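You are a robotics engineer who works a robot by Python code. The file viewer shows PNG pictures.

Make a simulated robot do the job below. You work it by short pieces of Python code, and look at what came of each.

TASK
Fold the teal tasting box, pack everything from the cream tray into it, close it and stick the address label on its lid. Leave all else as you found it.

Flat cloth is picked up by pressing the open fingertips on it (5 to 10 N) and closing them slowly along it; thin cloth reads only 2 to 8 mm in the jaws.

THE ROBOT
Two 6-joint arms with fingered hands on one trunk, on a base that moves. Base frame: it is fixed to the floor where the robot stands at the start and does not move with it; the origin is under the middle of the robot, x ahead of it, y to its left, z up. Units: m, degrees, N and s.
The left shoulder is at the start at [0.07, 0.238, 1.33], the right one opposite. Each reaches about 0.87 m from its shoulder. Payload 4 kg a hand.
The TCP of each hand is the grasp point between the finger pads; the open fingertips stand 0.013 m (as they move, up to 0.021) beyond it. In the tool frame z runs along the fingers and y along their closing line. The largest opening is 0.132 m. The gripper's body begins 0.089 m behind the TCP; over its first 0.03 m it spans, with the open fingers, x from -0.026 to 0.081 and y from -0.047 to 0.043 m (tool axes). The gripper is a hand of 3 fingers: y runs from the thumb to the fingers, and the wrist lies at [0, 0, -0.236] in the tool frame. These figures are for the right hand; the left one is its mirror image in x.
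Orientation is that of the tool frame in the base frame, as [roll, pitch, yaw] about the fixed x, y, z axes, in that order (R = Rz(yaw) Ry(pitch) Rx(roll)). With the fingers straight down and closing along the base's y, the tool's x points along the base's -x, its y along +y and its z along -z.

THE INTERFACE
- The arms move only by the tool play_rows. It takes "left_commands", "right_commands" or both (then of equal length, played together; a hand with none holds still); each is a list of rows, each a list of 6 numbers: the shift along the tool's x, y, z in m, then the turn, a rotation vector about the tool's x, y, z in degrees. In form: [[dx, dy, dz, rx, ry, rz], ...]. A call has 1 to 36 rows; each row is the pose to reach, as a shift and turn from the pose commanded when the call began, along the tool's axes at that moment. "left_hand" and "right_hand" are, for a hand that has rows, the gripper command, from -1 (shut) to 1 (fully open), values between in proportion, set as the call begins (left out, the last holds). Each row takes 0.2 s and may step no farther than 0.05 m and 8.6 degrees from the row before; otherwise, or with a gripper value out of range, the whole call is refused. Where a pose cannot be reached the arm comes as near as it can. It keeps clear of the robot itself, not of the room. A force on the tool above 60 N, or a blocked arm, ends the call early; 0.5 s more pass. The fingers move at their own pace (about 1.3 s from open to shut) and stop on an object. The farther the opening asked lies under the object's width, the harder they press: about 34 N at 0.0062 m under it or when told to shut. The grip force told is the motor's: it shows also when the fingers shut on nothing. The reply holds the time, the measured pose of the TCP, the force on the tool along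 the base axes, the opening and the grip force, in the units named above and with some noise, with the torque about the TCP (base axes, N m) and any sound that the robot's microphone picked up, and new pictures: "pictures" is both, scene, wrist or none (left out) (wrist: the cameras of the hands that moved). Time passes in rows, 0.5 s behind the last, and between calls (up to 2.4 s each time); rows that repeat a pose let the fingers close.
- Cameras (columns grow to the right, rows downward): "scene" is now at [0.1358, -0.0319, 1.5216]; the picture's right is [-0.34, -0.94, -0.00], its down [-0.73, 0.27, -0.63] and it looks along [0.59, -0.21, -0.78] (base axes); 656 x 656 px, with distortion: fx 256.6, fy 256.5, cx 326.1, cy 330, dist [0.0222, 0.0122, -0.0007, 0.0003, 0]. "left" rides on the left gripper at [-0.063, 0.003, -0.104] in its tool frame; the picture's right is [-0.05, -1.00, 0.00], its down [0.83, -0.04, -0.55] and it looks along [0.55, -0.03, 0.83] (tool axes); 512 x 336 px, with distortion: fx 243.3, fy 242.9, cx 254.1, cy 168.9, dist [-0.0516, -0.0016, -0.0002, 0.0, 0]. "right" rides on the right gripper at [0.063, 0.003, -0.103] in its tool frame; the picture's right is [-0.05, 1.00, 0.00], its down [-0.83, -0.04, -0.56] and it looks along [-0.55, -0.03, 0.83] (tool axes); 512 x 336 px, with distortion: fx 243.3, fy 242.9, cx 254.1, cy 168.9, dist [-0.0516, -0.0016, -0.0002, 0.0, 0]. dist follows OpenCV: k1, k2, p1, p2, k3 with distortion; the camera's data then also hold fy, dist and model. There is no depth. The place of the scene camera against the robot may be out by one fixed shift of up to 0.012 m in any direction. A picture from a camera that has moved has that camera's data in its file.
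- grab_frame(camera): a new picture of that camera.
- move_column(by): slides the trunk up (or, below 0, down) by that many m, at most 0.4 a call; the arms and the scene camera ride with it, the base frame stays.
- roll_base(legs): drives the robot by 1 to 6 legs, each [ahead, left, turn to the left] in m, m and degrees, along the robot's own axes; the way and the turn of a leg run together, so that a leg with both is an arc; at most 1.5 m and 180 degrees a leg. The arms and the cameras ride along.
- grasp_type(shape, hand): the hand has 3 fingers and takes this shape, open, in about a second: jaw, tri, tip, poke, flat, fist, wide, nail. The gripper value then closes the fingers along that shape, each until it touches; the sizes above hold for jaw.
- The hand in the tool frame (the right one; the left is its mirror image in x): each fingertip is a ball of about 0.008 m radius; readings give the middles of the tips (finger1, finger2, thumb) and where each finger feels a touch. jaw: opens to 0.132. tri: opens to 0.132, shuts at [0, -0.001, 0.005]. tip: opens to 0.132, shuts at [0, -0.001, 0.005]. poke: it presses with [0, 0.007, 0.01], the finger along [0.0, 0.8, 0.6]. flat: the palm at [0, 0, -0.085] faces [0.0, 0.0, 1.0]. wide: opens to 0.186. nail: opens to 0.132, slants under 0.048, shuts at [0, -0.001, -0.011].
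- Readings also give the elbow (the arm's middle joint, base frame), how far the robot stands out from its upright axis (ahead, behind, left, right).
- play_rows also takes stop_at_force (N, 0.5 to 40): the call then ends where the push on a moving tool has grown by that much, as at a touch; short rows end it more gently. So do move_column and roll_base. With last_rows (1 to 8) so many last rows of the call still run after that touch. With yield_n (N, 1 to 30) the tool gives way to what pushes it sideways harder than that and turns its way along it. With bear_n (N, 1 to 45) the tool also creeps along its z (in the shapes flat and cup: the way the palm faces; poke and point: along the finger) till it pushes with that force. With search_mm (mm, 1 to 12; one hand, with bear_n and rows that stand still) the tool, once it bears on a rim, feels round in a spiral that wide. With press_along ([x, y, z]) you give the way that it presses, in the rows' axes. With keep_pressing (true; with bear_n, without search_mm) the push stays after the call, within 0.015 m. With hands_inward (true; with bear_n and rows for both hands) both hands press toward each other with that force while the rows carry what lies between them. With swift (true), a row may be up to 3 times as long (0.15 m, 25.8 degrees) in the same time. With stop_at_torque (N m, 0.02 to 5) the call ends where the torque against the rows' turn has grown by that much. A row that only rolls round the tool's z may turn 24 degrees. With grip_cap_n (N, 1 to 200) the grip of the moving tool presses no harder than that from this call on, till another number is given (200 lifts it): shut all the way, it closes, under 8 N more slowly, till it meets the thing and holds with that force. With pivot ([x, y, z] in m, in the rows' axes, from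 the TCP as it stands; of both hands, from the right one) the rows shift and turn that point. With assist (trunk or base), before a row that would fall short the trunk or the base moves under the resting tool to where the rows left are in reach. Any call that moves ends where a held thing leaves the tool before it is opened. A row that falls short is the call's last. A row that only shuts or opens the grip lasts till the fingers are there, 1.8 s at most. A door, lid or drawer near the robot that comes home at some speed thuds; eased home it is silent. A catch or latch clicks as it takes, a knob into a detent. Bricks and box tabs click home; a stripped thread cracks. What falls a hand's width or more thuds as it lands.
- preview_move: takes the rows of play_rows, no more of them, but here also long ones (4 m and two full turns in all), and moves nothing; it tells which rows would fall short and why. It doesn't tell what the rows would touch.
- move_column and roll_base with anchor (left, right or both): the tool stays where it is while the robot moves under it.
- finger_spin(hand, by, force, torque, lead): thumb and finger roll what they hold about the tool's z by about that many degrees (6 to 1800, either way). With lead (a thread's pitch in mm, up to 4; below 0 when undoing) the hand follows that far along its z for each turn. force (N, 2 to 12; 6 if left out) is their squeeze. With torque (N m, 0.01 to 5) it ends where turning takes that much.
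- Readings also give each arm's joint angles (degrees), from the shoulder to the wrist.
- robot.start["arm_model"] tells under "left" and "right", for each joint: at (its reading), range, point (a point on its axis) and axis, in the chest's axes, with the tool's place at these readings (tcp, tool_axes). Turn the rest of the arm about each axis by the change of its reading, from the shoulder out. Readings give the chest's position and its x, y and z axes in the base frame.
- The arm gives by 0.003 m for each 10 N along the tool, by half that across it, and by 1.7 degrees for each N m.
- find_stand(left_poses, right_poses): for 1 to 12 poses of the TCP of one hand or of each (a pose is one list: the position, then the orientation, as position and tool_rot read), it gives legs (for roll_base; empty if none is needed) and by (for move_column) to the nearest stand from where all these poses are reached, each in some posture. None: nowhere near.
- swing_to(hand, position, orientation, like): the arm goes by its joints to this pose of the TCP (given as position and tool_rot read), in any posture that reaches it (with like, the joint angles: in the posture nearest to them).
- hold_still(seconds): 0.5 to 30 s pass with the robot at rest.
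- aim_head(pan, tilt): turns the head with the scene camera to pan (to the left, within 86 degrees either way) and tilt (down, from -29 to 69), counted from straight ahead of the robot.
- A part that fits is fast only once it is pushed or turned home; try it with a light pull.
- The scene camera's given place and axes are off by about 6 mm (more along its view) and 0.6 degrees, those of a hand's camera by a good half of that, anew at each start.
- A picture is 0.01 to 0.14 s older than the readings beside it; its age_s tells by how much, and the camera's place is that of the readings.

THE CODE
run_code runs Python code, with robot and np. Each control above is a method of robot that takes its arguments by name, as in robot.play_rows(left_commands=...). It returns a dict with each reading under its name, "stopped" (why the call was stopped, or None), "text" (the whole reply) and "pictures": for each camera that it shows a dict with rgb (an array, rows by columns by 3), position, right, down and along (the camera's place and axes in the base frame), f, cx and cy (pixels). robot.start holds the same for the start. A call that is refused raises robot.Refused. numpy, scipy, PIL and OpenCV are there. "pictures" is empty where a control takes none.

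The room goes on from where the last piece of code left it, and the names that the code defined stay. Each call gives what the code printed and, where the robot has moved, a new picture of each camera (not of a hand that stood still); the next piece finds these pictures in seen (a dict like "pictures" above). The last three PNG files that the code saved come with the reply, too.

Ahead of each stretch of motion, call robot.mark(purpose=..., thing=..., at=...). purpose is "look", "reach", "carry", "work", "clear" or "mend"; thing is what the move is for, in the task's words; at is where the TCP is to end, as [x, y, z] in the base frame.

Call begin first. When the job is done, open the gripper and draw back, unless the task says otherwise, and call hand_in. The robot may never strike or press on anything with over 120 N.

Request:
begin()

```text
The code runs in /workdir/runs/start0.
time: 0.0
left_position: [0.633, 0.092, 0.9966]
left_tool_rot: [179.9, -0.1, -180.0]
left_force: [-0.2, -0.9, -0.4]
left_ft_torque: [0.01, 0.01, -0.06]
left_width: 0.1318
left_finger_force: 0.1
left_shape: jaw
left_fingertips: [[-0.0118, 0.0743, 0.0053], [0.0115, 0.0743, 0.0049], [-0.0006, -0.0746, 0.0034]]
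left_joint angles: [50.8, -16.2, 0.0, 57.8, -10.8, -109.3, 99.1]
left_elbow: [0.3271, 0.1464, 1.1575]
right_position: [0.3597, -0.3731, 1.0725]
right_tool_rot: [179.8, -0.1, -180.0]
right_force: [1.7, -0.5, -0.2]
right_ft_torque: [0.0, -0.01, -0.01]
right_width: 0.1317
right_finger_force: 0.1
right_shape: jaw
right_fingertips: [[0.0117, 0.0744, 0.0049], [-0.0114, 0.0739, 0.0056], [0.0006, -0.0746, 0.0034]]
right_joint angles: [-0.3, 82.7, 0.0, 131.3, 84.2, -94.6, -49.0]
right_elbow: [0.1001, -0.5563, 1.2896]
trunk travel left (down, up): [-0.775, 0.165]
robot x, y, heading: [-0.0031, -0.001, -0.1]
stands out: [0.72, 0.235, 0.304, 0.63]
chest position: [0.003, -0.0018, 1.3299]
chest axes: [[1.0, 0.0, -0.0026], [0.0, 1.0, 0.0014], [0.0026, -0.0014, 1.0]]
head pan, tilt: [-20.0, 51.1]
at 0 s; pictures: scene, right, left
```

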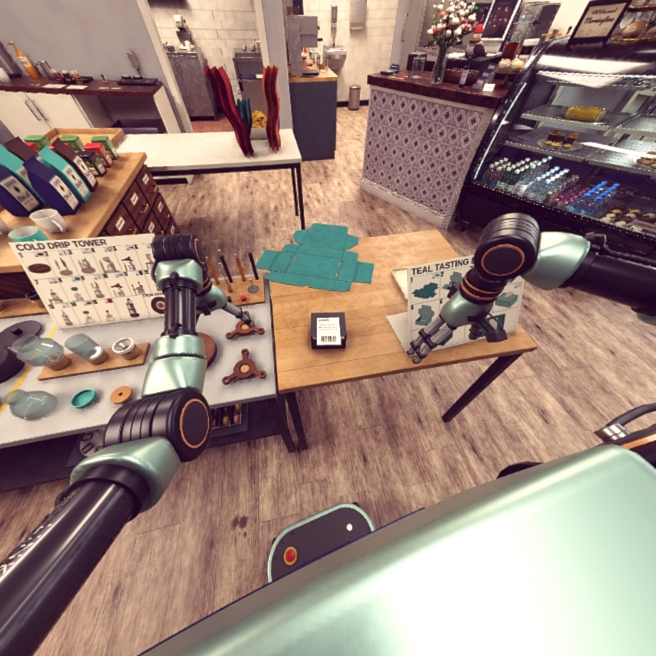

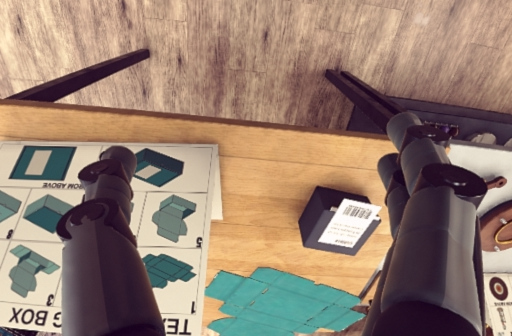

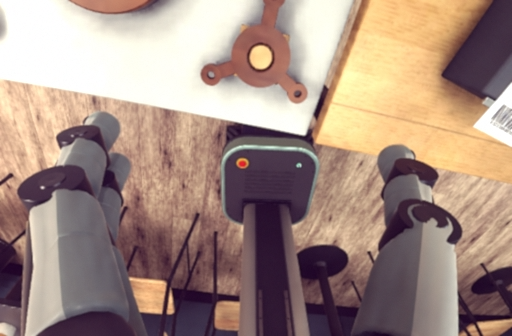

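```python
import numpy as np, cv2
from PIL import Image
print(robot.start.keys())
P=robot.start['pictures']
for k,v in P.items():
    print(k,{a:(b if a!='rgb' else b.shape) for a,b in v.items()})
def crop(p,box,s=4,name='c.png',rot=0):
    im=Image.fromarray(p['rgb'] if isinstance(p,dict) else p).crop(box)
    im=im.resize((int(im.width*s),int(im.height*s)),Image.LANCZOS)
    if rot: im=im.rotate(rot,expand=True)
    im.save(name)
crop(P['scene'],(240,200,560,420),4,'a.png')
crop(P['right'],(0,100,400,336),3,'b.png',180)
print(robot.start['arm_model'])
```

```text
dict_keys(['stopped', 'text', 'time', 'left_position', 'left_tool_rot', 'left_force', 'left_ft_torque', 'left_width', 'left_finger_force', 'left_shape', 'left_fingertips', 'left_joint angles', 'left_elbow', 'right_position', 'right_tool_rot', 'right_force', 'right_ft_torque', 'right_width', 'right_finger_force', 'right_shape', 'right_fingertips', 'right_joint angles', 'right_elbow', 'trunk travel left (down, up)', 'robot x, y, heading', 'stands out', 'chest position', 'chest axes', 'head pan, tilt', 'pictures', 'arm_model'])
scene {'position': array([ 0.1358, -0.0319,  1.5216]), 'right': array([-3.428e-01, -9.394e-01, -4.000e-04]), 'down': array([-0.7328,  0.2677, -0.6256]), 'along': array([ 0.5878, -0.2142, -0.7802]), 'f': 256.6, 'cx': 326.1, 'cy': 330.0, 'fy': 256.5, 'dist': array([ 0.0222,  0.0122, -0.0007,  0.0003,  0.    ]), 'model': 'radial', 'age_s': 0.055, 'rgb': (656, 656, 3)}
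right {'position': array([ 0.2964, -0.369 ,  1.1765]), 'right': array([5.090e-02, 9.987e-01, 2.000e-04]), 'down': array([ 0.8304, -0.0424,  0.5555]), 'along': array([ 0.5548, -0.0282, -0.8315]), 'f': 243.3, 'cx': 254.1, 'cy': 168.9, 'fy': 242.9, 'dist': array([-0.0516, -0.0016, -0.0002,  0.    ,  0.    ]), 'model': 'radial', 'age_s': 0.026, 'rgb': (336, 512, 3)}
left {'position': array([0.6964, 0.0967, 1.102 ]), 'right': array([ 5.210e-02, -9.986e-01, -7.000e-04]), 'down': array([-0.83  , -0.0437,  0.556 ]), 'along': array([-0.5553, -0.0283, -0.8312]), 'f': 243.3, 'cx': 254.1, 'cy': 168.9, 'fy': 242.9, 'dist': array([-0.0516, -0.0016, -0.0002,  0.    ,  0.    ]), 'model': 'radial', 'age_s': 0.033, 'rgb': (336, 512, 3)}
{'left': {'at': [50.79, -16.18, 0.0, 57.78, -10.76, -109.29, 99.08], 'range': [[-66.0, 170.0], [-23.0, 147.0], [0.0, 0.0], [2.0, 144.0], [-164.0, 164.0], [-115.0, 115.0], [-172.0, 172.0]], 'point': [[0.0666, 0.1697, 0.0004], [0.0666, 0.2395, 0.0003], [0.1383, 0.2126, -0.0579], [0.3244, 0.1499, -0.1704], [0.4272, 0.1278, -0.1643], [0.6269, 0.0961, -0.0926], [0.6271, 0.096, -0.1476]], 'axis': [[0.0, -1.0, 0.0014], [0.6302, 0.0011, 0.7764], [0.0, 0.0, 0.0], [-0.2164, -0.9601, 0.177], [-0.9307, 0.1482, -0.3344], [-0.1576, -0.9875, 0.0011], [-0.0041, 0.0017, 1.0]], 'slides': [False, False, False, False, False, False, False], 'tcp': [0.6278, 0.0957, -0.3289], 'tool_axes': [[-1.0, -0.0003, -0.0041], [-0.0003, 1.0, -0.0017], [0.0041, -0.0017, -1.0]]}, 'right': {'at': [-0.29, 82.67, 0.0, 131.28, 84.23, -94.58, -48.96], 'range': [[-66.0, 170.0], [-23.0, 147.0], [0.0, 0.0], [2.0, 144.0], [-164.0, 164.0], [-115.0, 115.0], [-172.0, 172.0]], 'point': [[0.0666, -0.1661, 0.0008], [0.0666, -0.2359, 0.0009], [0.0665, -0.3313, -0.0112], [0.0964, -0.5538, -0.0396], [0.192, -0.5101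, -0.0342], [0.3532, -0.3697, -0.0168], [0.3535, -0.3698, -0.0718]], 'axis': [[0.0, -1.0, 0.0014], [-1.0, 0.0, 0.0024], [0.0, 0.0, 0.0], [0.0024, -0.1262, 0.992], [0.7517, 0.6544, 0.0814], [0.6564, -0.7544, 0.0038], [0.0037, -0.0018, -1.0]], 'slides': [False, False, False, False, False, False, False], 'tcp': [0.3541, -0.3701, -0.2531], 'tool_axes': [[-1.0, 0.0002, -0.0037], [0.0002, 1.0, -0.0018], [0.0037, -0.0018, -1.0]]}}
at 0 s; pictures: a.png, b.png
```

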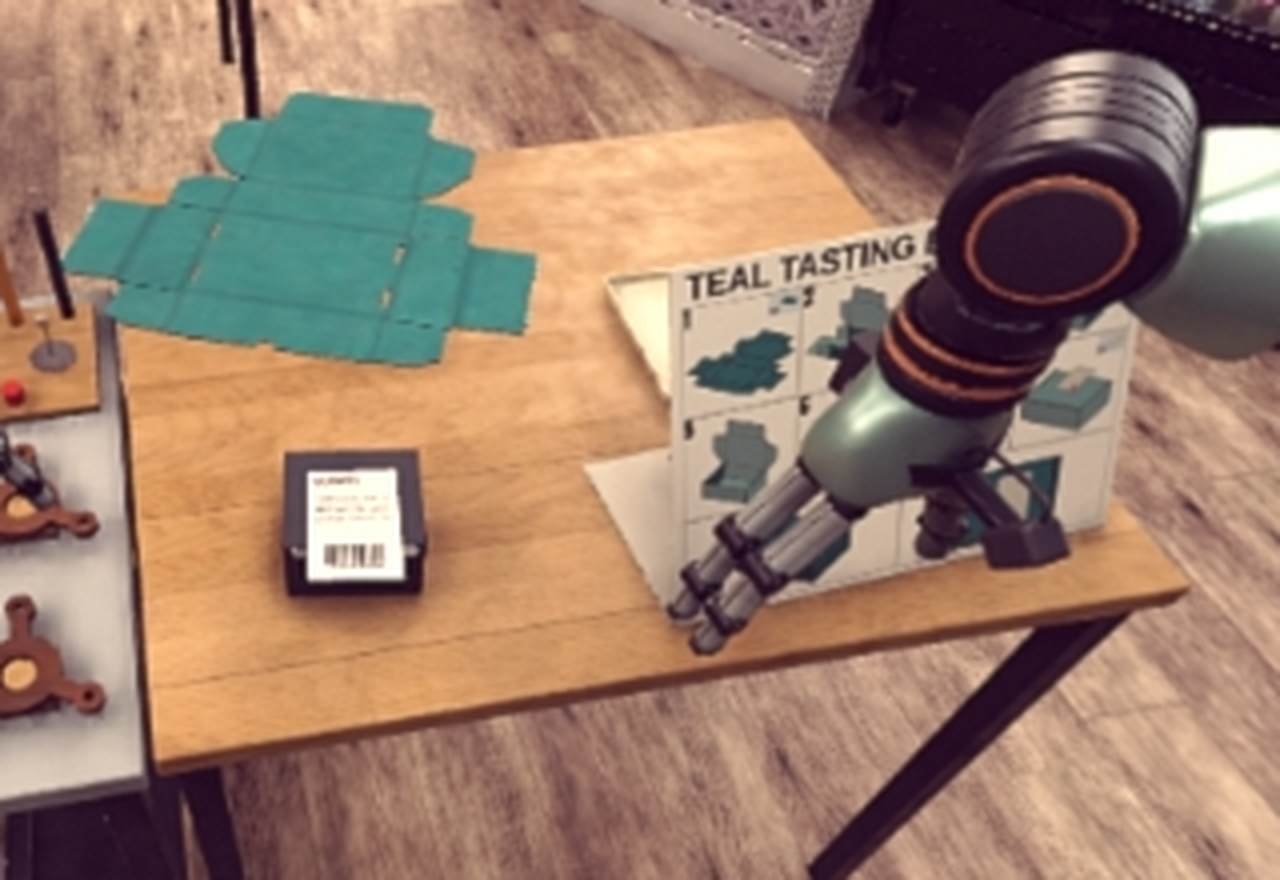

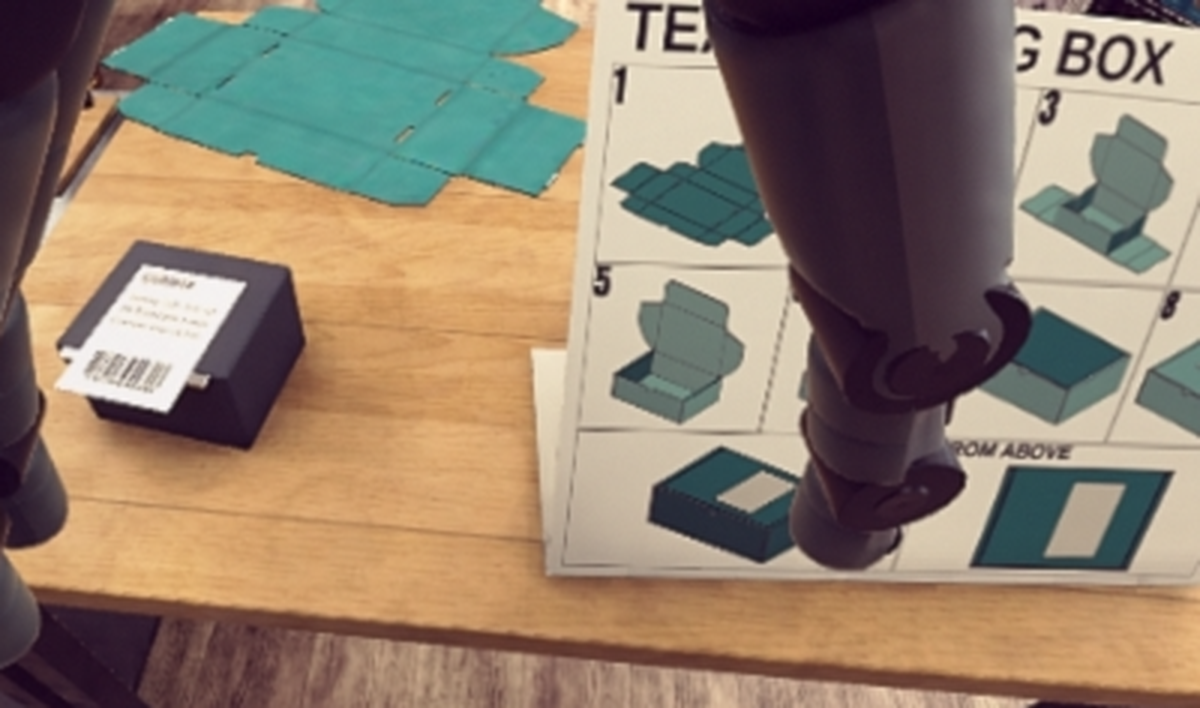

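```python
def Kd(p): return np.array([[p['f'],0,p['cx']],[0,p.get('fy',p['f']),p['cy']],[0,0,1.]]), np.array(p['dist'],float)
def Rc(p): return np.array([p['right'],p['down'],p['along']]).T
def ray(p,u,v):
    K,d=Kd(p); x=cv2.undistortPointsIter(np.array([[[u,v]]],float),K,d,None,None,(3,100,1e-9))[0,0]
    r=Rc(p)@np.array([x[0],x[1],1]); return np.array(p['position'],float), r/np.linalg.norm(r)
def onz(p,u,v,z):
    o,r=ray(p,u,v); return o+r*(z-o[2])/r[2]
def proj(p,X):
    K,d=Kd(p); X=np.atleast_2d(X); c=(X-np.array(p['position']))@Rc(p)
    return cv2.projectPoints(c.reshape(-1,1,3),np.zeros(3),np.zeros(3),K,d)[0].reshape(-1,2)
def tri(*obs):
    A=np.zeros((3,3));b=np.zeros(3);rs=[]
    for p,u,v in obs:
        o,r=ray(p,u,v);M=np.eye(3)-np.outer(r,r);A+=M;b+=M@o;rs.append((o,M))
    X=np.linalg.solve(A,b); return X,[round(float(np.linalg.norm(M@(X-o))),4) for o,M in rs]
np.set_printoptions(precision=4,suppress=True,linewidth=160)
S=P['scene'];Rr=P['right'];L=P['left']
def sa(x,y): return (240+x/4-.5,200+y/4-.5)
def rb(x,y): return (400-x/3-.5,336-y/3-.5)
pairs={'front ear R':((440,362),(425,205)),'sidewall R near':((527,333),(540,195)),'card corner':((585,466),(532,349)),'disp top far L':((285,452),(135,242)),'disp top far R':((417,450),(290,266)),'label near L':((308,579),(55,388)),'label near R':((404,579),(168,411)),'label far L':((308,471),(143,265)),'label far R':((394,469),(245,282)),'left near':((66,268),(105,65))}
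for k,(a,b) in pairs.items(): print(k,*tri((S,*sa(*a)),(Rr,*rb(*b))))
def ortho(p,z,x0,x1,y0,y1,res=0.001,name=None,grid=0.05):
    # picture: up = +x, left = +y
    xs=np.arange(x1,x0,-res);ys=np.arange(y1,y0,-res)
    X,Y=np.meshgrid(xs,ys,indexing='ij');pts=np.stack([X,Y,np.full_like(X,z)],-1).reshape(-1,3)
    uv=proj(p,pts).reshape(len(xs),len(ys),2).astype(np.float32)
    im=cv2.remap(p['rgb'],uv[...,0],uv[...,1],cv2.INTER_CUBIC)
    if grid:
        for x in np.arange(np.ceil(x0/grid)*grid,x1,grid):
            r=int(round((x1-x)/res)); cv2.line(im,(0,r),(12,r),(255,255,0),1); cv2.putText(im,'%.2f'%x,(14,r+4),0,0.4,(255,255,0),1)
            for y in np.arange(np.ceil(y0/grid)*grid,y1,grid):
                c=int(round((y1-y)/res)); cv2.drawMarker(im,(c,r),(255,255,0),0,5,1)
        for y in np.arange(np.ceil(y0/grid)*grid,y1,grid):
            c=int(round((y1-y)/res)); cv2.putText(im,'%.2f'%y,(c-16,12),0,0.4,(255,255,0),1)
    if name: Image.fromarray(im).save(name)
    return im
```

```text
front ear R [ 0.8322 -0.3866  0.8135] [0.0007, 0.0007]
sidewall R near [ 0.8328 -0.4825  0.8209] [0.0006, 0.0006]
card corner [ 0.6505 -0.4514  0.8228] [0.0013, 0.0013]
disp top far L [ 0.7172 -0.1878  0.8716] [0.001, 0.001]
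disp top far R [ 0.6788 -0.2946  0.875 ] [0.0021, 0.0021]
label near L [ 0.5875 -0.1644  0.8683] [0.0024, 0.0024]
label near R [ 0.5613 -0.2346  0.8716] [0.0039, 0.0039]
label far L [ 0.6885 -0.1991  0.8739] [0.0016, 0.0016]
label far R [ 0.6647 -0.2677  0.8755] [0.0019, 0.0019]
left near [ 1.1141 -0.0593  0.8105] [0.0007, 0.0007]
at 0 s; pictures: none, as the robot has not moved
```

```python
ortho(S,0.82,0.3,1.5,-1.1,0.3,0.00125,'a.png',0.1)
crop(S,(0,210,280,430),4,'b.png')
```

```text
at 0 s; pictures: a.png, b.png
```

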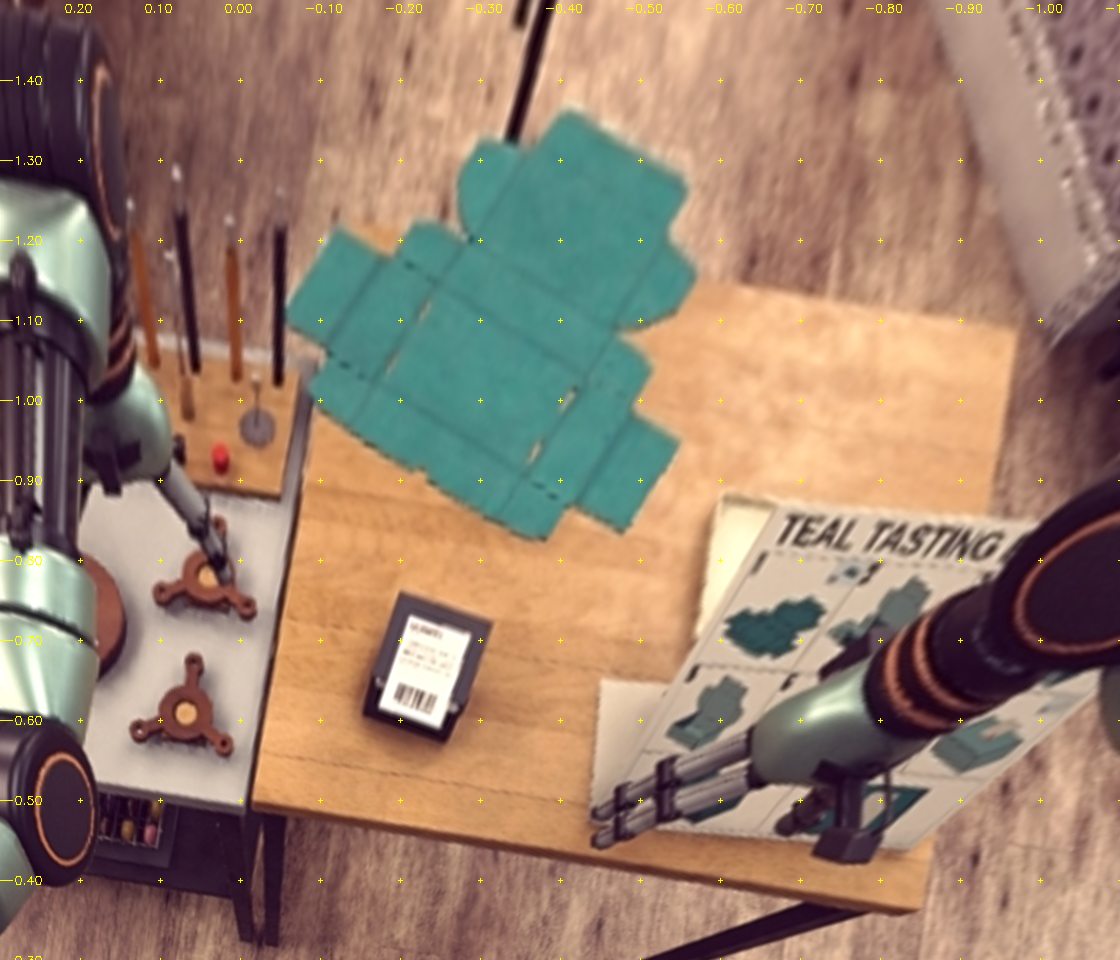

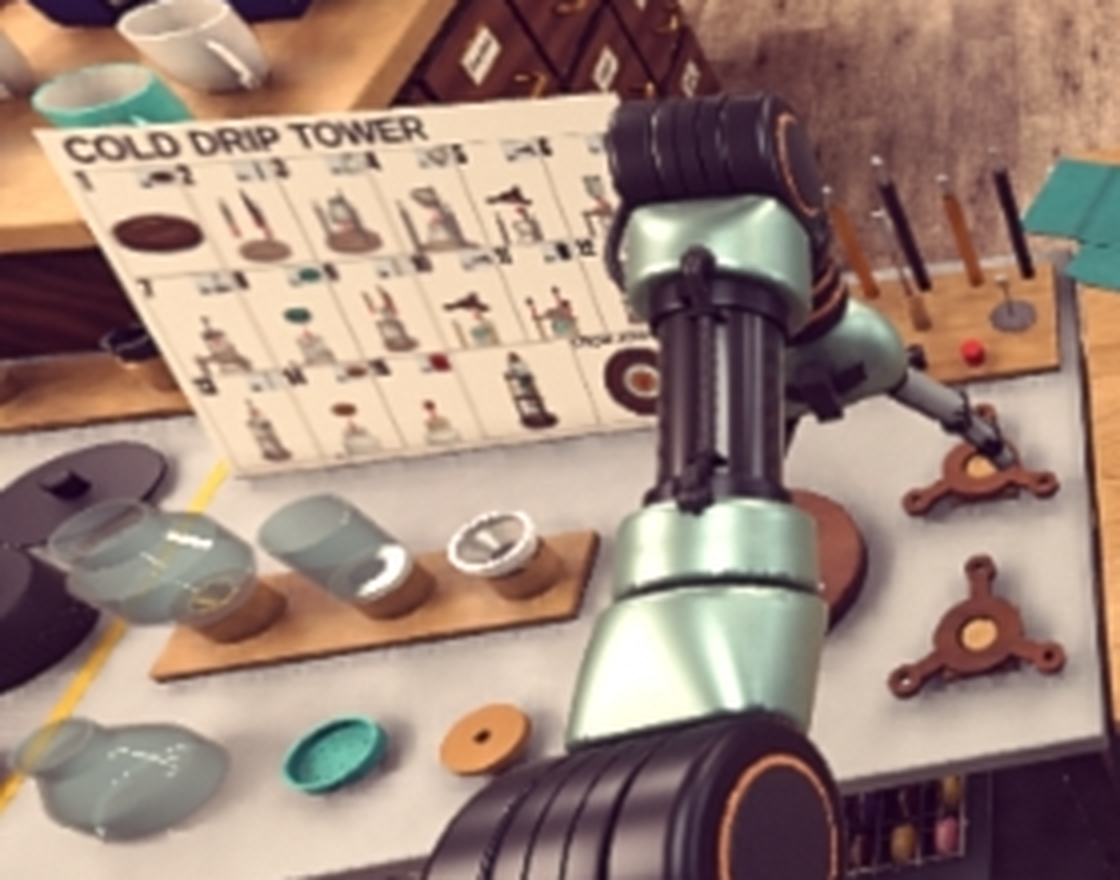

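```python
ortho(S,0.0,-0.6,3.6,-3.0,1.5,0.004,'a.png',0.5)
crop(S,(240,360,560,600),4,'b.png')
crop(L,(150,100,400,336),4,'c.png')
print(onz(S,*sa(158,765),0.815),onz(S,*sa(1187,588),0.815),onz(S,*sa(792,120),0.815),onz(S,*sa(100,195),0.815))
print('card', tri((S,*sa(668,608)),(Rr,*rb(548,574))))
print(tri((S,*sa(688,318)),(Rr,*rb(620,85))))
for z in (1.0,1.03,1.06,1.09): print(onz(S,*sa(670,272),z))
print('base btn',tri((S,290.5,555),(L,243,163)), tri((S,349,527),(L,299,165)))
```

```text
[ 0.4992 -0.0157  0.815 ] [ 0.365  -0.8514  0.815 ] [ 1.088  -0.9805  0.815 ] [ 1.232  -0.1224  0.815 ]
card (array([ 0.4864, -0.4408,  0.8183]), [0.0032, 0.0032])
(array([ 0.5975, -0.4618,  1.0295]), [0.0029, 0.0029])
[ 0.6817 -0.5082  1.    ]
[ 0.6503 -0.4808  1.03  ]
[ 0.6189 -0.4534  1.06  ]
[ 0.5875 -0.426   1.09  ]
base btn (array([0.1406, 0.1123, 0.2275]), [0.0034, 0.0034]) (array([ 0.1389, -0.1276,  0.2213]), [0.0019, 0.0019])
at 0 s; pictures: a.png, b.png, c.png
```

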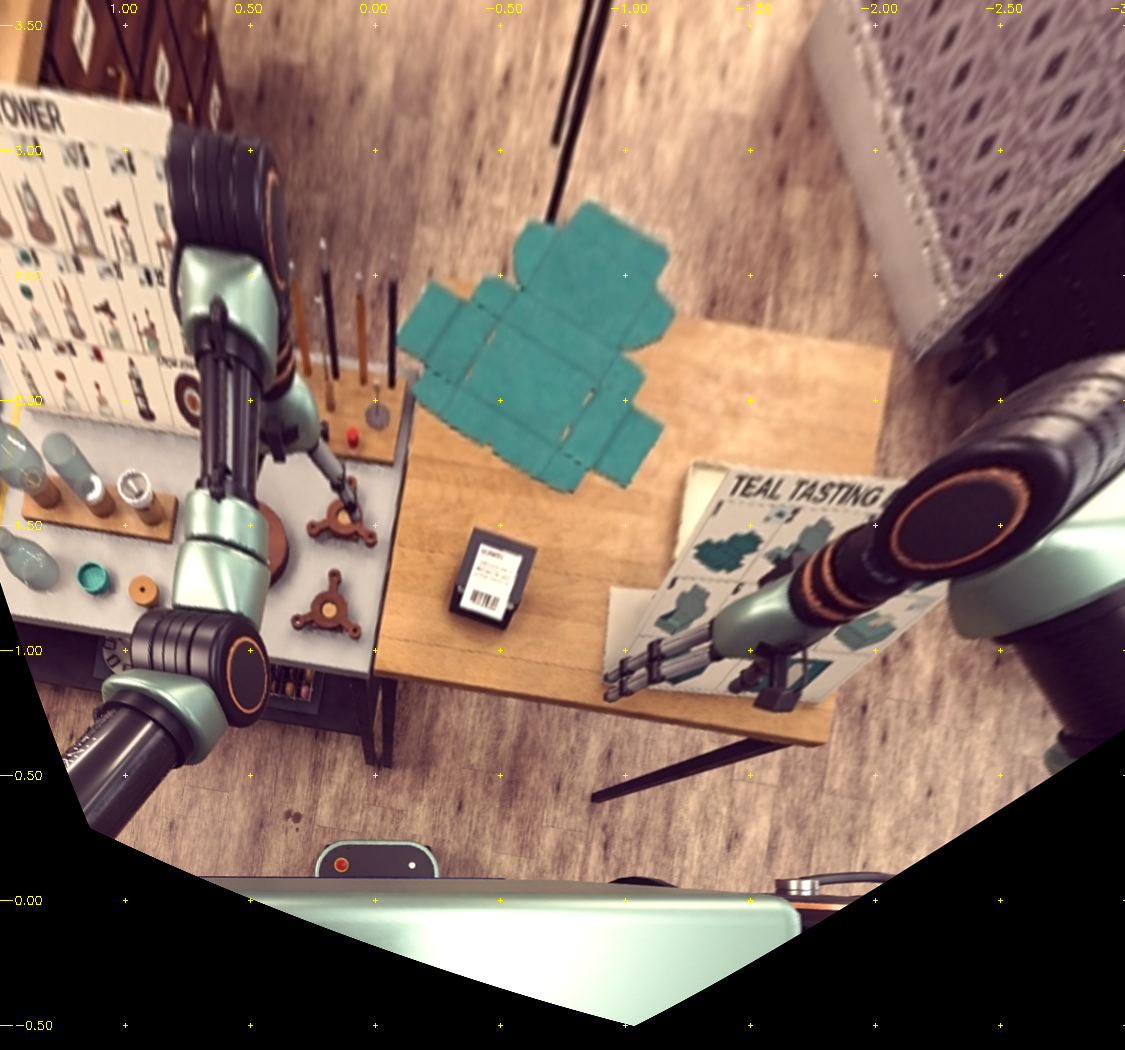

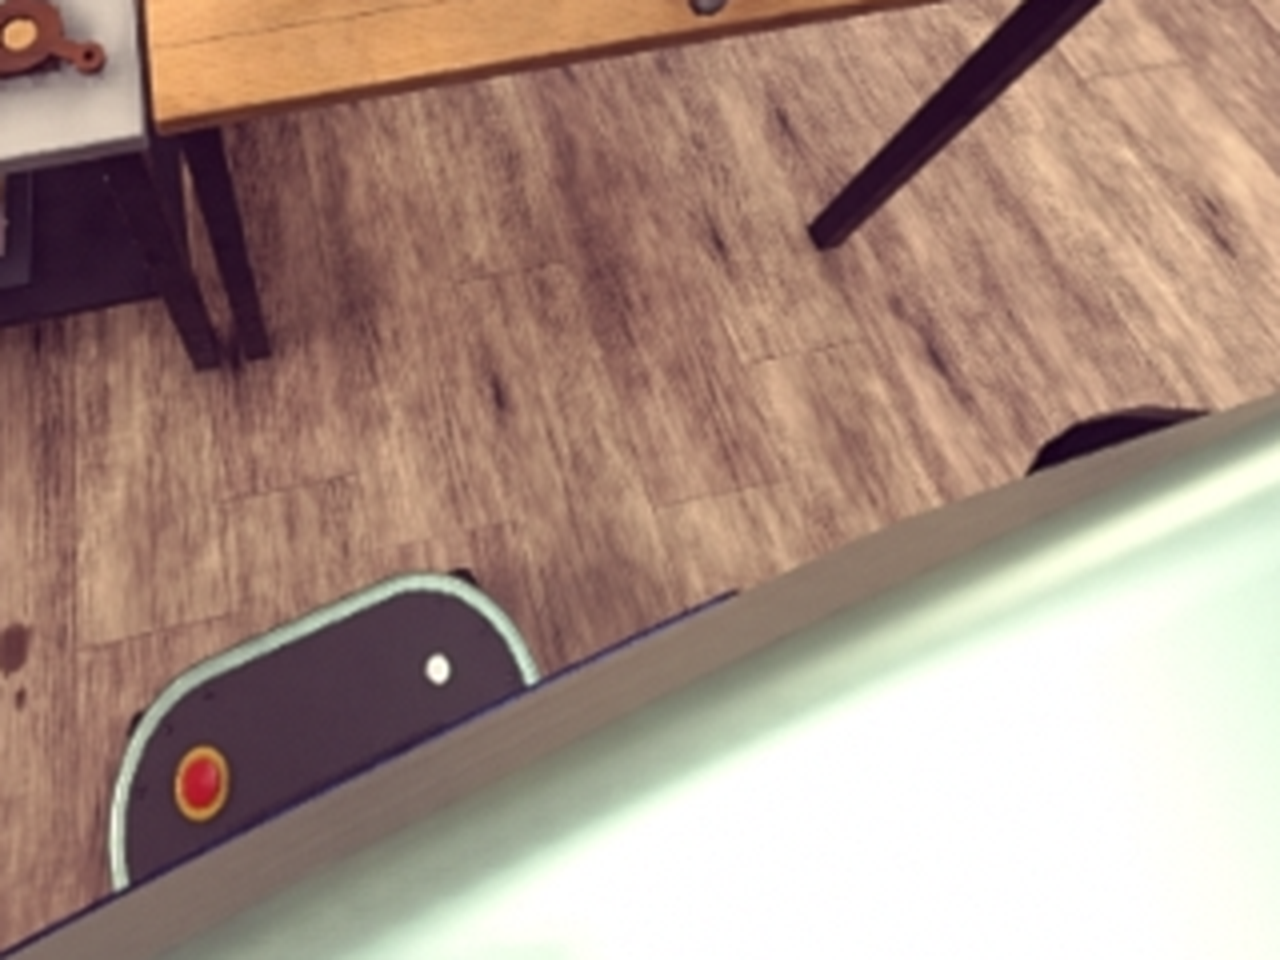

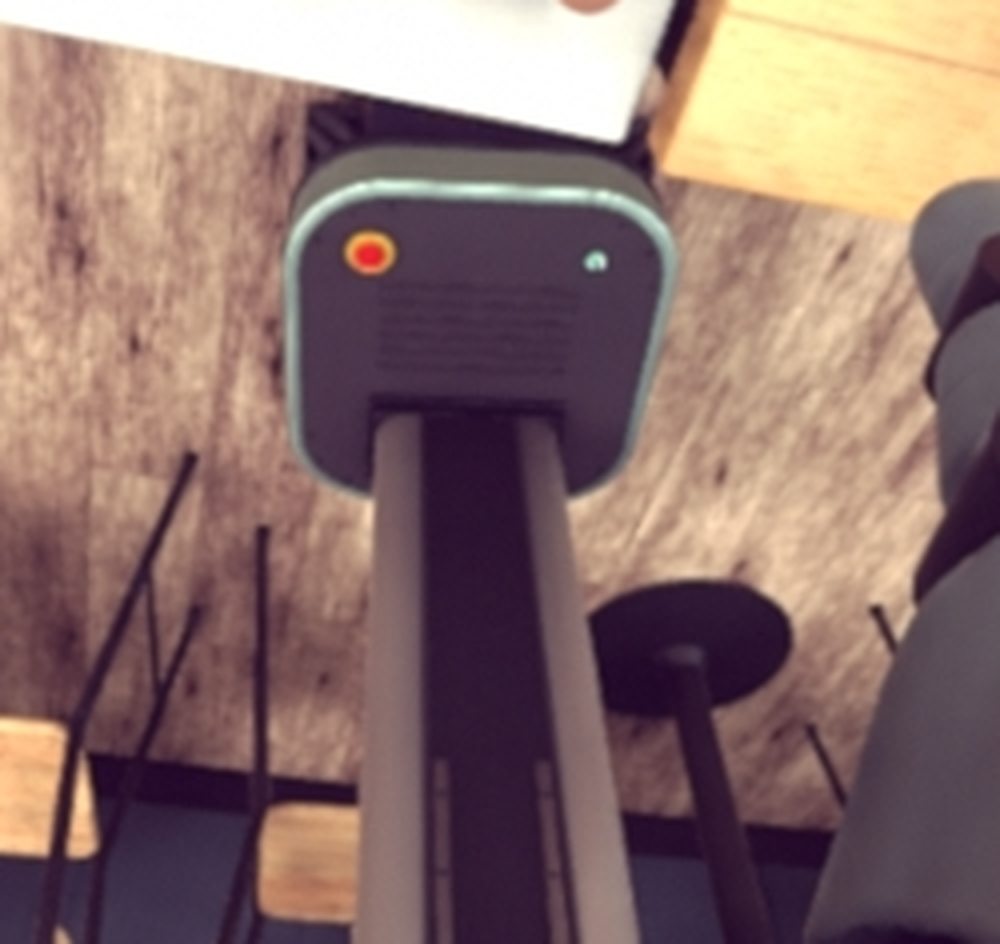

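```python
print('pedestal',onz(L,322,261,0.02),onz(L,348,260,0.02), onz(S,520,463,0.02))
print('column front',onz(L,150+372/4,100+412/4,0.22),onz(L,150+562/4,100+414/4,0.22))
print('legs',onz(S,240+258/4,360+356/4,0),onz(S,240+825/4,360+245/4,0),onz(S,240+205/4,360+365/4,0))
from scipy.spatial.transform import Rotation as Ro
from scipy.optimize import least_squares
AM=robot.start['arm_model']
def rpy2R(r): return Ro.from_euler('xyz',r,degrees=True).as_matrix()
def R2rpy(R): return Ro.from_matrix(R).as_euler('xyz',degrees=True)
def rv(v): return Ro.from_rotvec(np.radians(np.array(v,float))).as_matrix()
def fk(h,q):
    m=AM[h];R=np.eye(3);t=np.zeros(3);pts=[]
    for i in range(7):
        p=np.array(m['point'][i]);a=np.array(m['axis'][i]);pts.append(R@p+t)
        if i==2: continue
        Ri=rv(a/np.linalg.norm(a)*(q[i]-m['at'][i]))
        t=R@(p-Ri@p)+t;R=R@Ri
    return R@np.array(m['tcp'])+t, R@np.array(m['tool_axes']).T, np.array(pts)
def chest(r): return np.array(r['chest position']),np.array(r['chest axes']).T
def ik(h,p,R,q0,ch):
    c,C=ch;pl=C.T@(np.array(p)-c);Rl=C.T@R;idx=[0,1,3,4,5,6]
    rg=np.array(AM[h]['range'])[idx]
    def f(x):
        q=np.zeros(7);q[idx]=x;a,b,_=fk(h,q)
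        return np.r_[(a-pl),0.2*Ro.from_matrix(b@Rl.T).as_rotvec()]
    s=least_squares(f,np.clip(np.array(q0,float)[idx],rg[:,0]+.01,rg[:,1]-.01),bounds=(rg[:,0],rg[:,1]),xtol=1e-6,ftol=1e-8,max_nfev=60)
    q=np.zeros(7);q[idx]=s.x
    return q,np.linalg.norm(s.fun),fk(h,q)[2]@C.T+c
r=robot.start
for h in('left','right'):
    a,b,pts=fk(h,r[h+'_joint angles']);c,C=chest(r);print(C@a+c,R2rpy(C@b))
def down(yaw): return rv([0,0,yaw])@np.diag([-1.,1,-1])
ch=chest(r)
for p in [(0.4,-0.3,1.1),(0.5,-0.15,0.85),(0.5,0,0.85),(0.6,0,0.85),(0.55,-0.25,0.85),(0.4,-0.35,0.85),(0.7,-0.1,0.85)]:
    for q0 in (r['right_joint angles'],r['left_joint angles']):
        q,e,pts=ik('right',p,down(0),q0,ch);print(p,q.round(0),round(e,4),pts[3])
```

```text
pedestal [-0.8078 -0.476   0.02  ] [-0.7901 -0.6656  0.02  ] [ 0.0868 -1.0868  0.02  ]
column front [-0.0934  0.1098  0.22  ] [-0.0848 -0.1195  0.22  ]
legs [ 0.5316 -0.0487  0.    ] [ 0.3943 -0.8764  0.    ] [0.5457 0.0229 0.    ]
[0.63   0.0943 0.9997] [ 179.9954    0.1112 -179.9616]
[ 0.3564 -0.3717  1.0754] [-179.9114    0.0601 -179.9538]
(0.4, -0.3, 1.1) [  14.   55.    0.  133.   74. -115.  -47.] 0.0381 [ 0.1446 -0.4998  1.1593]
(0.4, -0.3, 1.1) [  15.  -23.    0.  144.  -73. -115.  172.] 0.2089 [ 0.1739 -0.1125  1.0527]
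(0.5, -0.15, 0.85) [  17.  -14.    0.   87.  -14. -104.  -89.] 0.0 [ 0.1867 -0.1611  1.0405]
(0.5, -0.15, 0.85) [   5.  -23.    0.  116.  -37. -111.  172.] 0.3139 [ 0.1237 -0.1125  1.0388]
(0.5, 0, 0.85) [ 27. -23.   0.  65. -12. -98. -80.] 0.0428 [ 0.2297 -0.1125  1.0808]
(0.5, 0, 0.85) [ 28. -23.   0.  63. 164.  98. 101.] 0.0469 [ 0.2339 -0.1125  1.0835]
(0.6, 0, 0.85) [ 50. -23.   0.  29. -15. -81. -70.] 0.0 [ 0.3138 -0.1129  1.1618]
(0.6, 0, 0.85) [ 48. -23.   0.  32. 164.  82. 110.] 0.0049 [ 0.3092 -0.1125  1.1556]
(0.55, -0.25, 0.85) [  26.    2.    0.   76.    2. -101.  -90.] 0.0 [ 0.2348 -0.2469  1.0542]
(0.55, -0.25, 0.85) [   8.  -23.    0.  115.  -47. -108.  172.] 0.3201 [ 0.1411 -0.1125  1.0425]
(0.4, -0.35, 0.85) [  -2.   26.    0.  107.   27. -103.  -82.] 0.0 [ 0.0877 -0.3782  1.0413]
(0.4, -0.35, 0.85) [  -4.  -23.    0.  133.  -57. -115.  172.] 0.2888 [ 0.0789 -0.1125  1.0339]
(0.7, -0.1, 0.85) [ 62. -11.   0.  11.  -5. -66. -78.] 0.0349 [ 0.3616 -0.1739  1.2109]
(0.7, -0.1, 0.85) [ 59. -15.   0.  15. 164.  68. 107.] 0.0451 [ 0.3516 -0.1571  1.1978]
at 0 s; pictures: none, as the robot has not moved
```

```python
robot.mark(purpose="reach",thing="teal tasting box",at=[0.69,-0.23,1.0])
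r=robot.roll_base(legs=[[0.07,-0.22,-9]])
print(r['text'])
R1=robot.grab_frame(camera='right')['pictures']['right']
L1=robot.grab_frame(camera='left')['pictures']['left']
S1=r['pictures']['scene']
crop(R1,(0,0,512,336),3,'a.png',180)
crop(L1,(0,0,512,336),2,'b.png')
```

```text
time: 2.4
left_position: [0.6908, -0.228, 0.998]
left_tool_rot: [-180.0, -0.1, 170.9]
left_force: [-0.1, -0.6, -0.8]
left_ft_torque: [0.01, -0.01, 0.01]
left_width: 0.1318
left_finger_force: 0.0
left_shape: jaw
left_fingertips: [[-0.0118, 0.0743, 0.0053], [0.0115, 0.0743, 0.0049], [-0.0006, -0.0746, 0.0034]]
left_joint angles: [50.8, -16.2, 0.0, 57.7, -10.8, -109.3, 99.1]
left_elbow: [0.3974, -0.125, 1.1612]
right_position: [0.3471, -0.6453, 1.0731]
right_tool_rot: [180.0, -0.2, 170.8]
right_force: [-0.6, -0.1, 0.9]
right_ft_torque: [0.0, 0.04, 0.0]
right_width: 0.1317
right_finger_force: 0.0
right_shape: jaw
right_fingertips: [[0.0117, 0.0744, 0.0049], [-0.0114, 0.0739, 0.0056], [0.0006, -0.0746, 0.0034]]
right_joint angles: [-0.1, 82.2, 0.0, 131.3, 84.1, -95.1, -49.0]
right_elbow: [0.0628, -0.7835, 1.2824]
trunk travel left (down, up): [-0.775, 0.165]
robot x, y, heading: [0.054, -0.2203, -9.2]
stands out: [0.72, 0.251, 0.304, 0.63]
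chest position: [0.0554, -0.2233, 1.3303]
chest axes: [[0.9874, -0.1581, -0.0026], [0.1581, 0.9874, 0.0014], [0.0023, -0.0017, 1.0]]
head pan, tilt: [-20.1, 51.1]
at 2 s; pictures: scene, right, left, a.png, b.png
```

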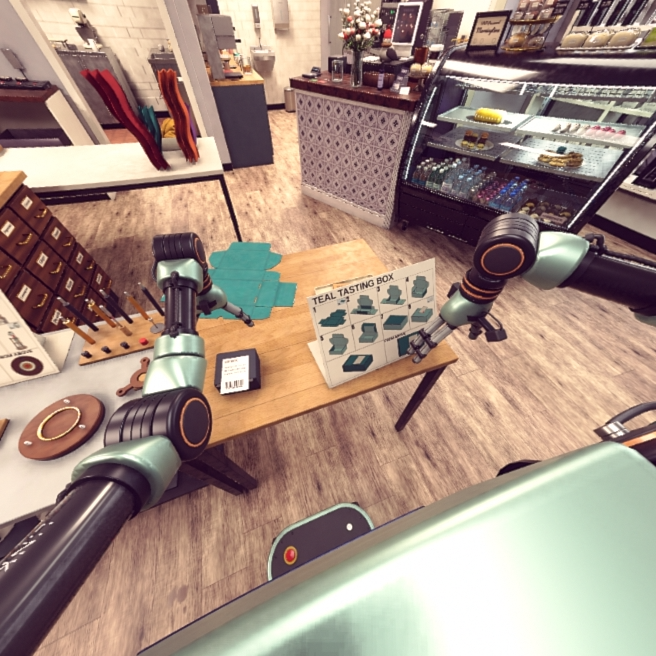

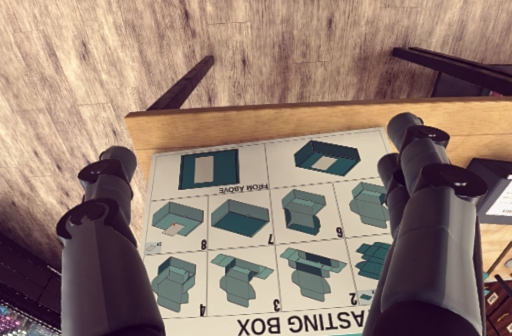

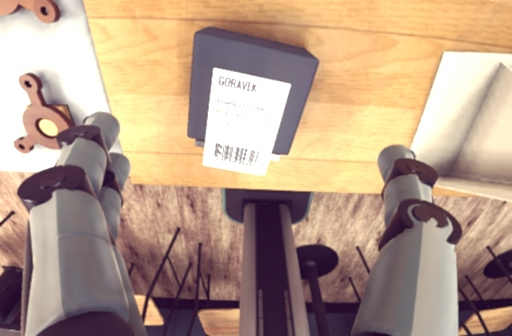

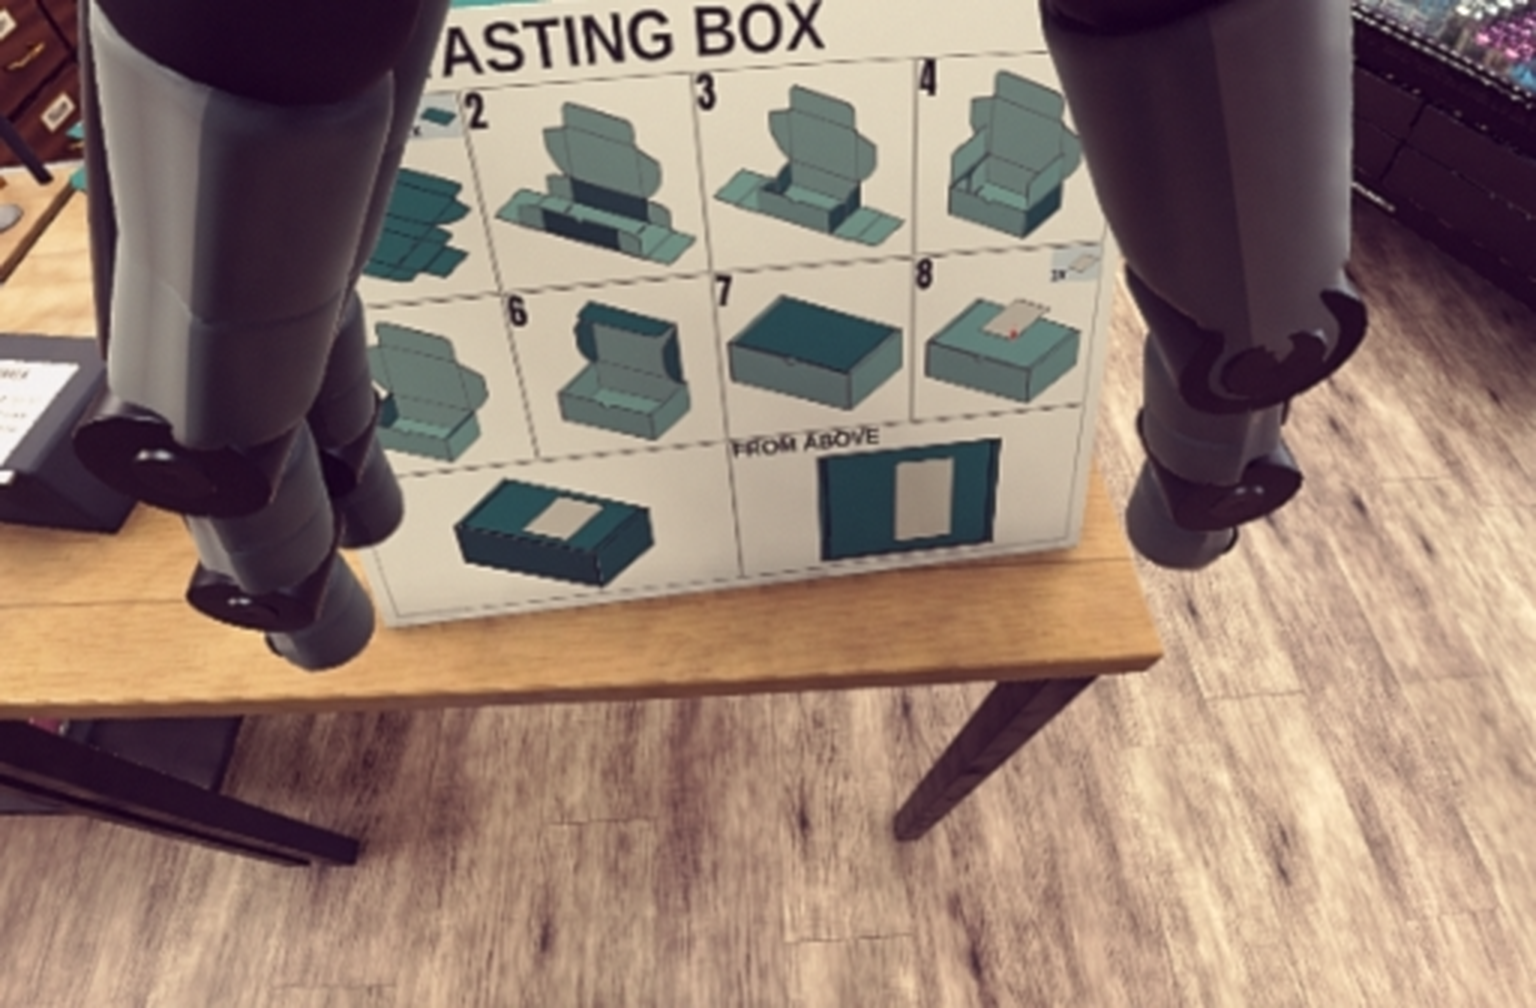

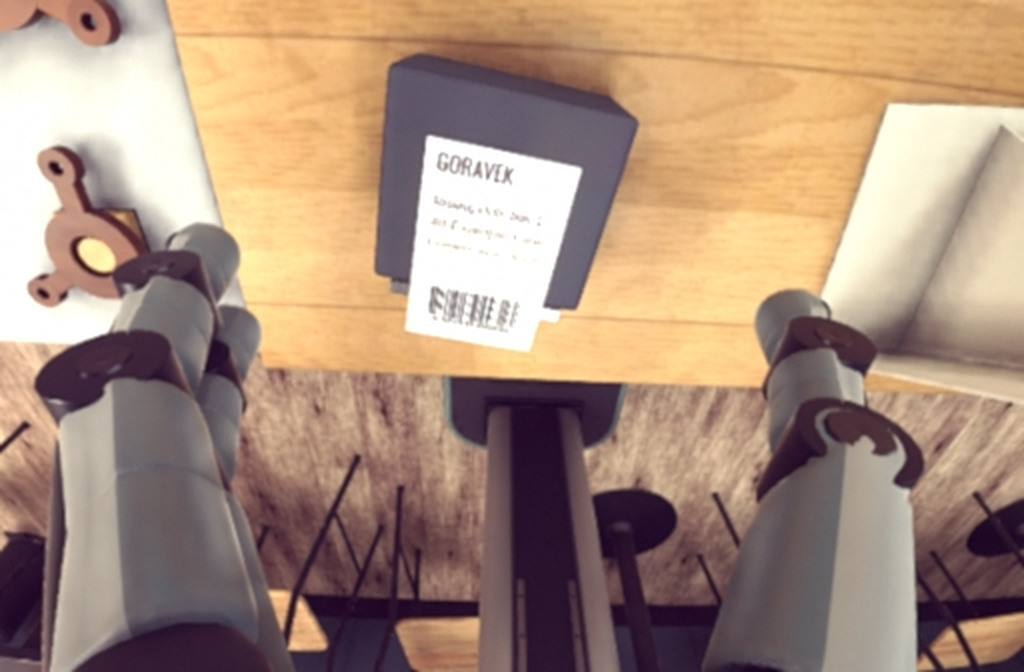

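```python
crop(R1,(140,220,400,330),6,'a.png',180)
crop(R1,(140,130,400,245),6,'b.png',180)
crop(S1,(200,230,470,400),5,'c.png')
def lb(x,y): return (x/2-.25,y/2-.25)
for k,(a,b) in {'label near L':((308,579),(405,331)),'label near R':((404,579),(530,351)),'label far L':((308,471),(427,136)),'label far R':((394,469),(582,168)),'card foot':((585,466),(888,104))}.items():
    print(k,*tri((S,*sa(*a)),(L1,*lb(*b))),tri((S,*sa(*a)),(L1,*lb(*b)),(Rr,*rb(*pairs[k if k in pairs else 'card corner'][1]))))
print('card TL',tri((S,*sa(670,272)),(S1,306,296)))
```

```text
label near L [ 0.5982 -0.1612  0.8524] [0.0061, 0.0061] (array([ 0.5987, -0.1602,  0.8562]), [0.0078, 0.0051, 0.0038])
label near R [ 0.5726 -0.2349  0.8483] [0.0052, 0.0052] (array([ 0.5746, -0.2326,  0.8551]), [0.0086, 0.0045, 0.006])
label far L [ 0.7075 -0.1975  0.8531] [0.0068, 0.0068] (array([ 0.7065, -0.1957,  0.8589]), [0.009, 0.0057, 0.0045])
label far R [ 0.6843 -0.2707  0.8493] [0.0052, 0.0052] (array([ 0.6839, -0.2672,  0.8578]), [0.0086, 0.0046, 0.0054])
card foot [ 0.6873 -0.4788  0.7682] [0.0036, 0.0036] (array([ 0.6865, -0.4672,  0.7823]), [0.0106, 0.0041, 0.0076])
card TL (array([ 0.6395, -0.4695,  1.0437]), [0.0025, 0.0025])
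at 2 s; pictures: a.png, b.png, c.png
```

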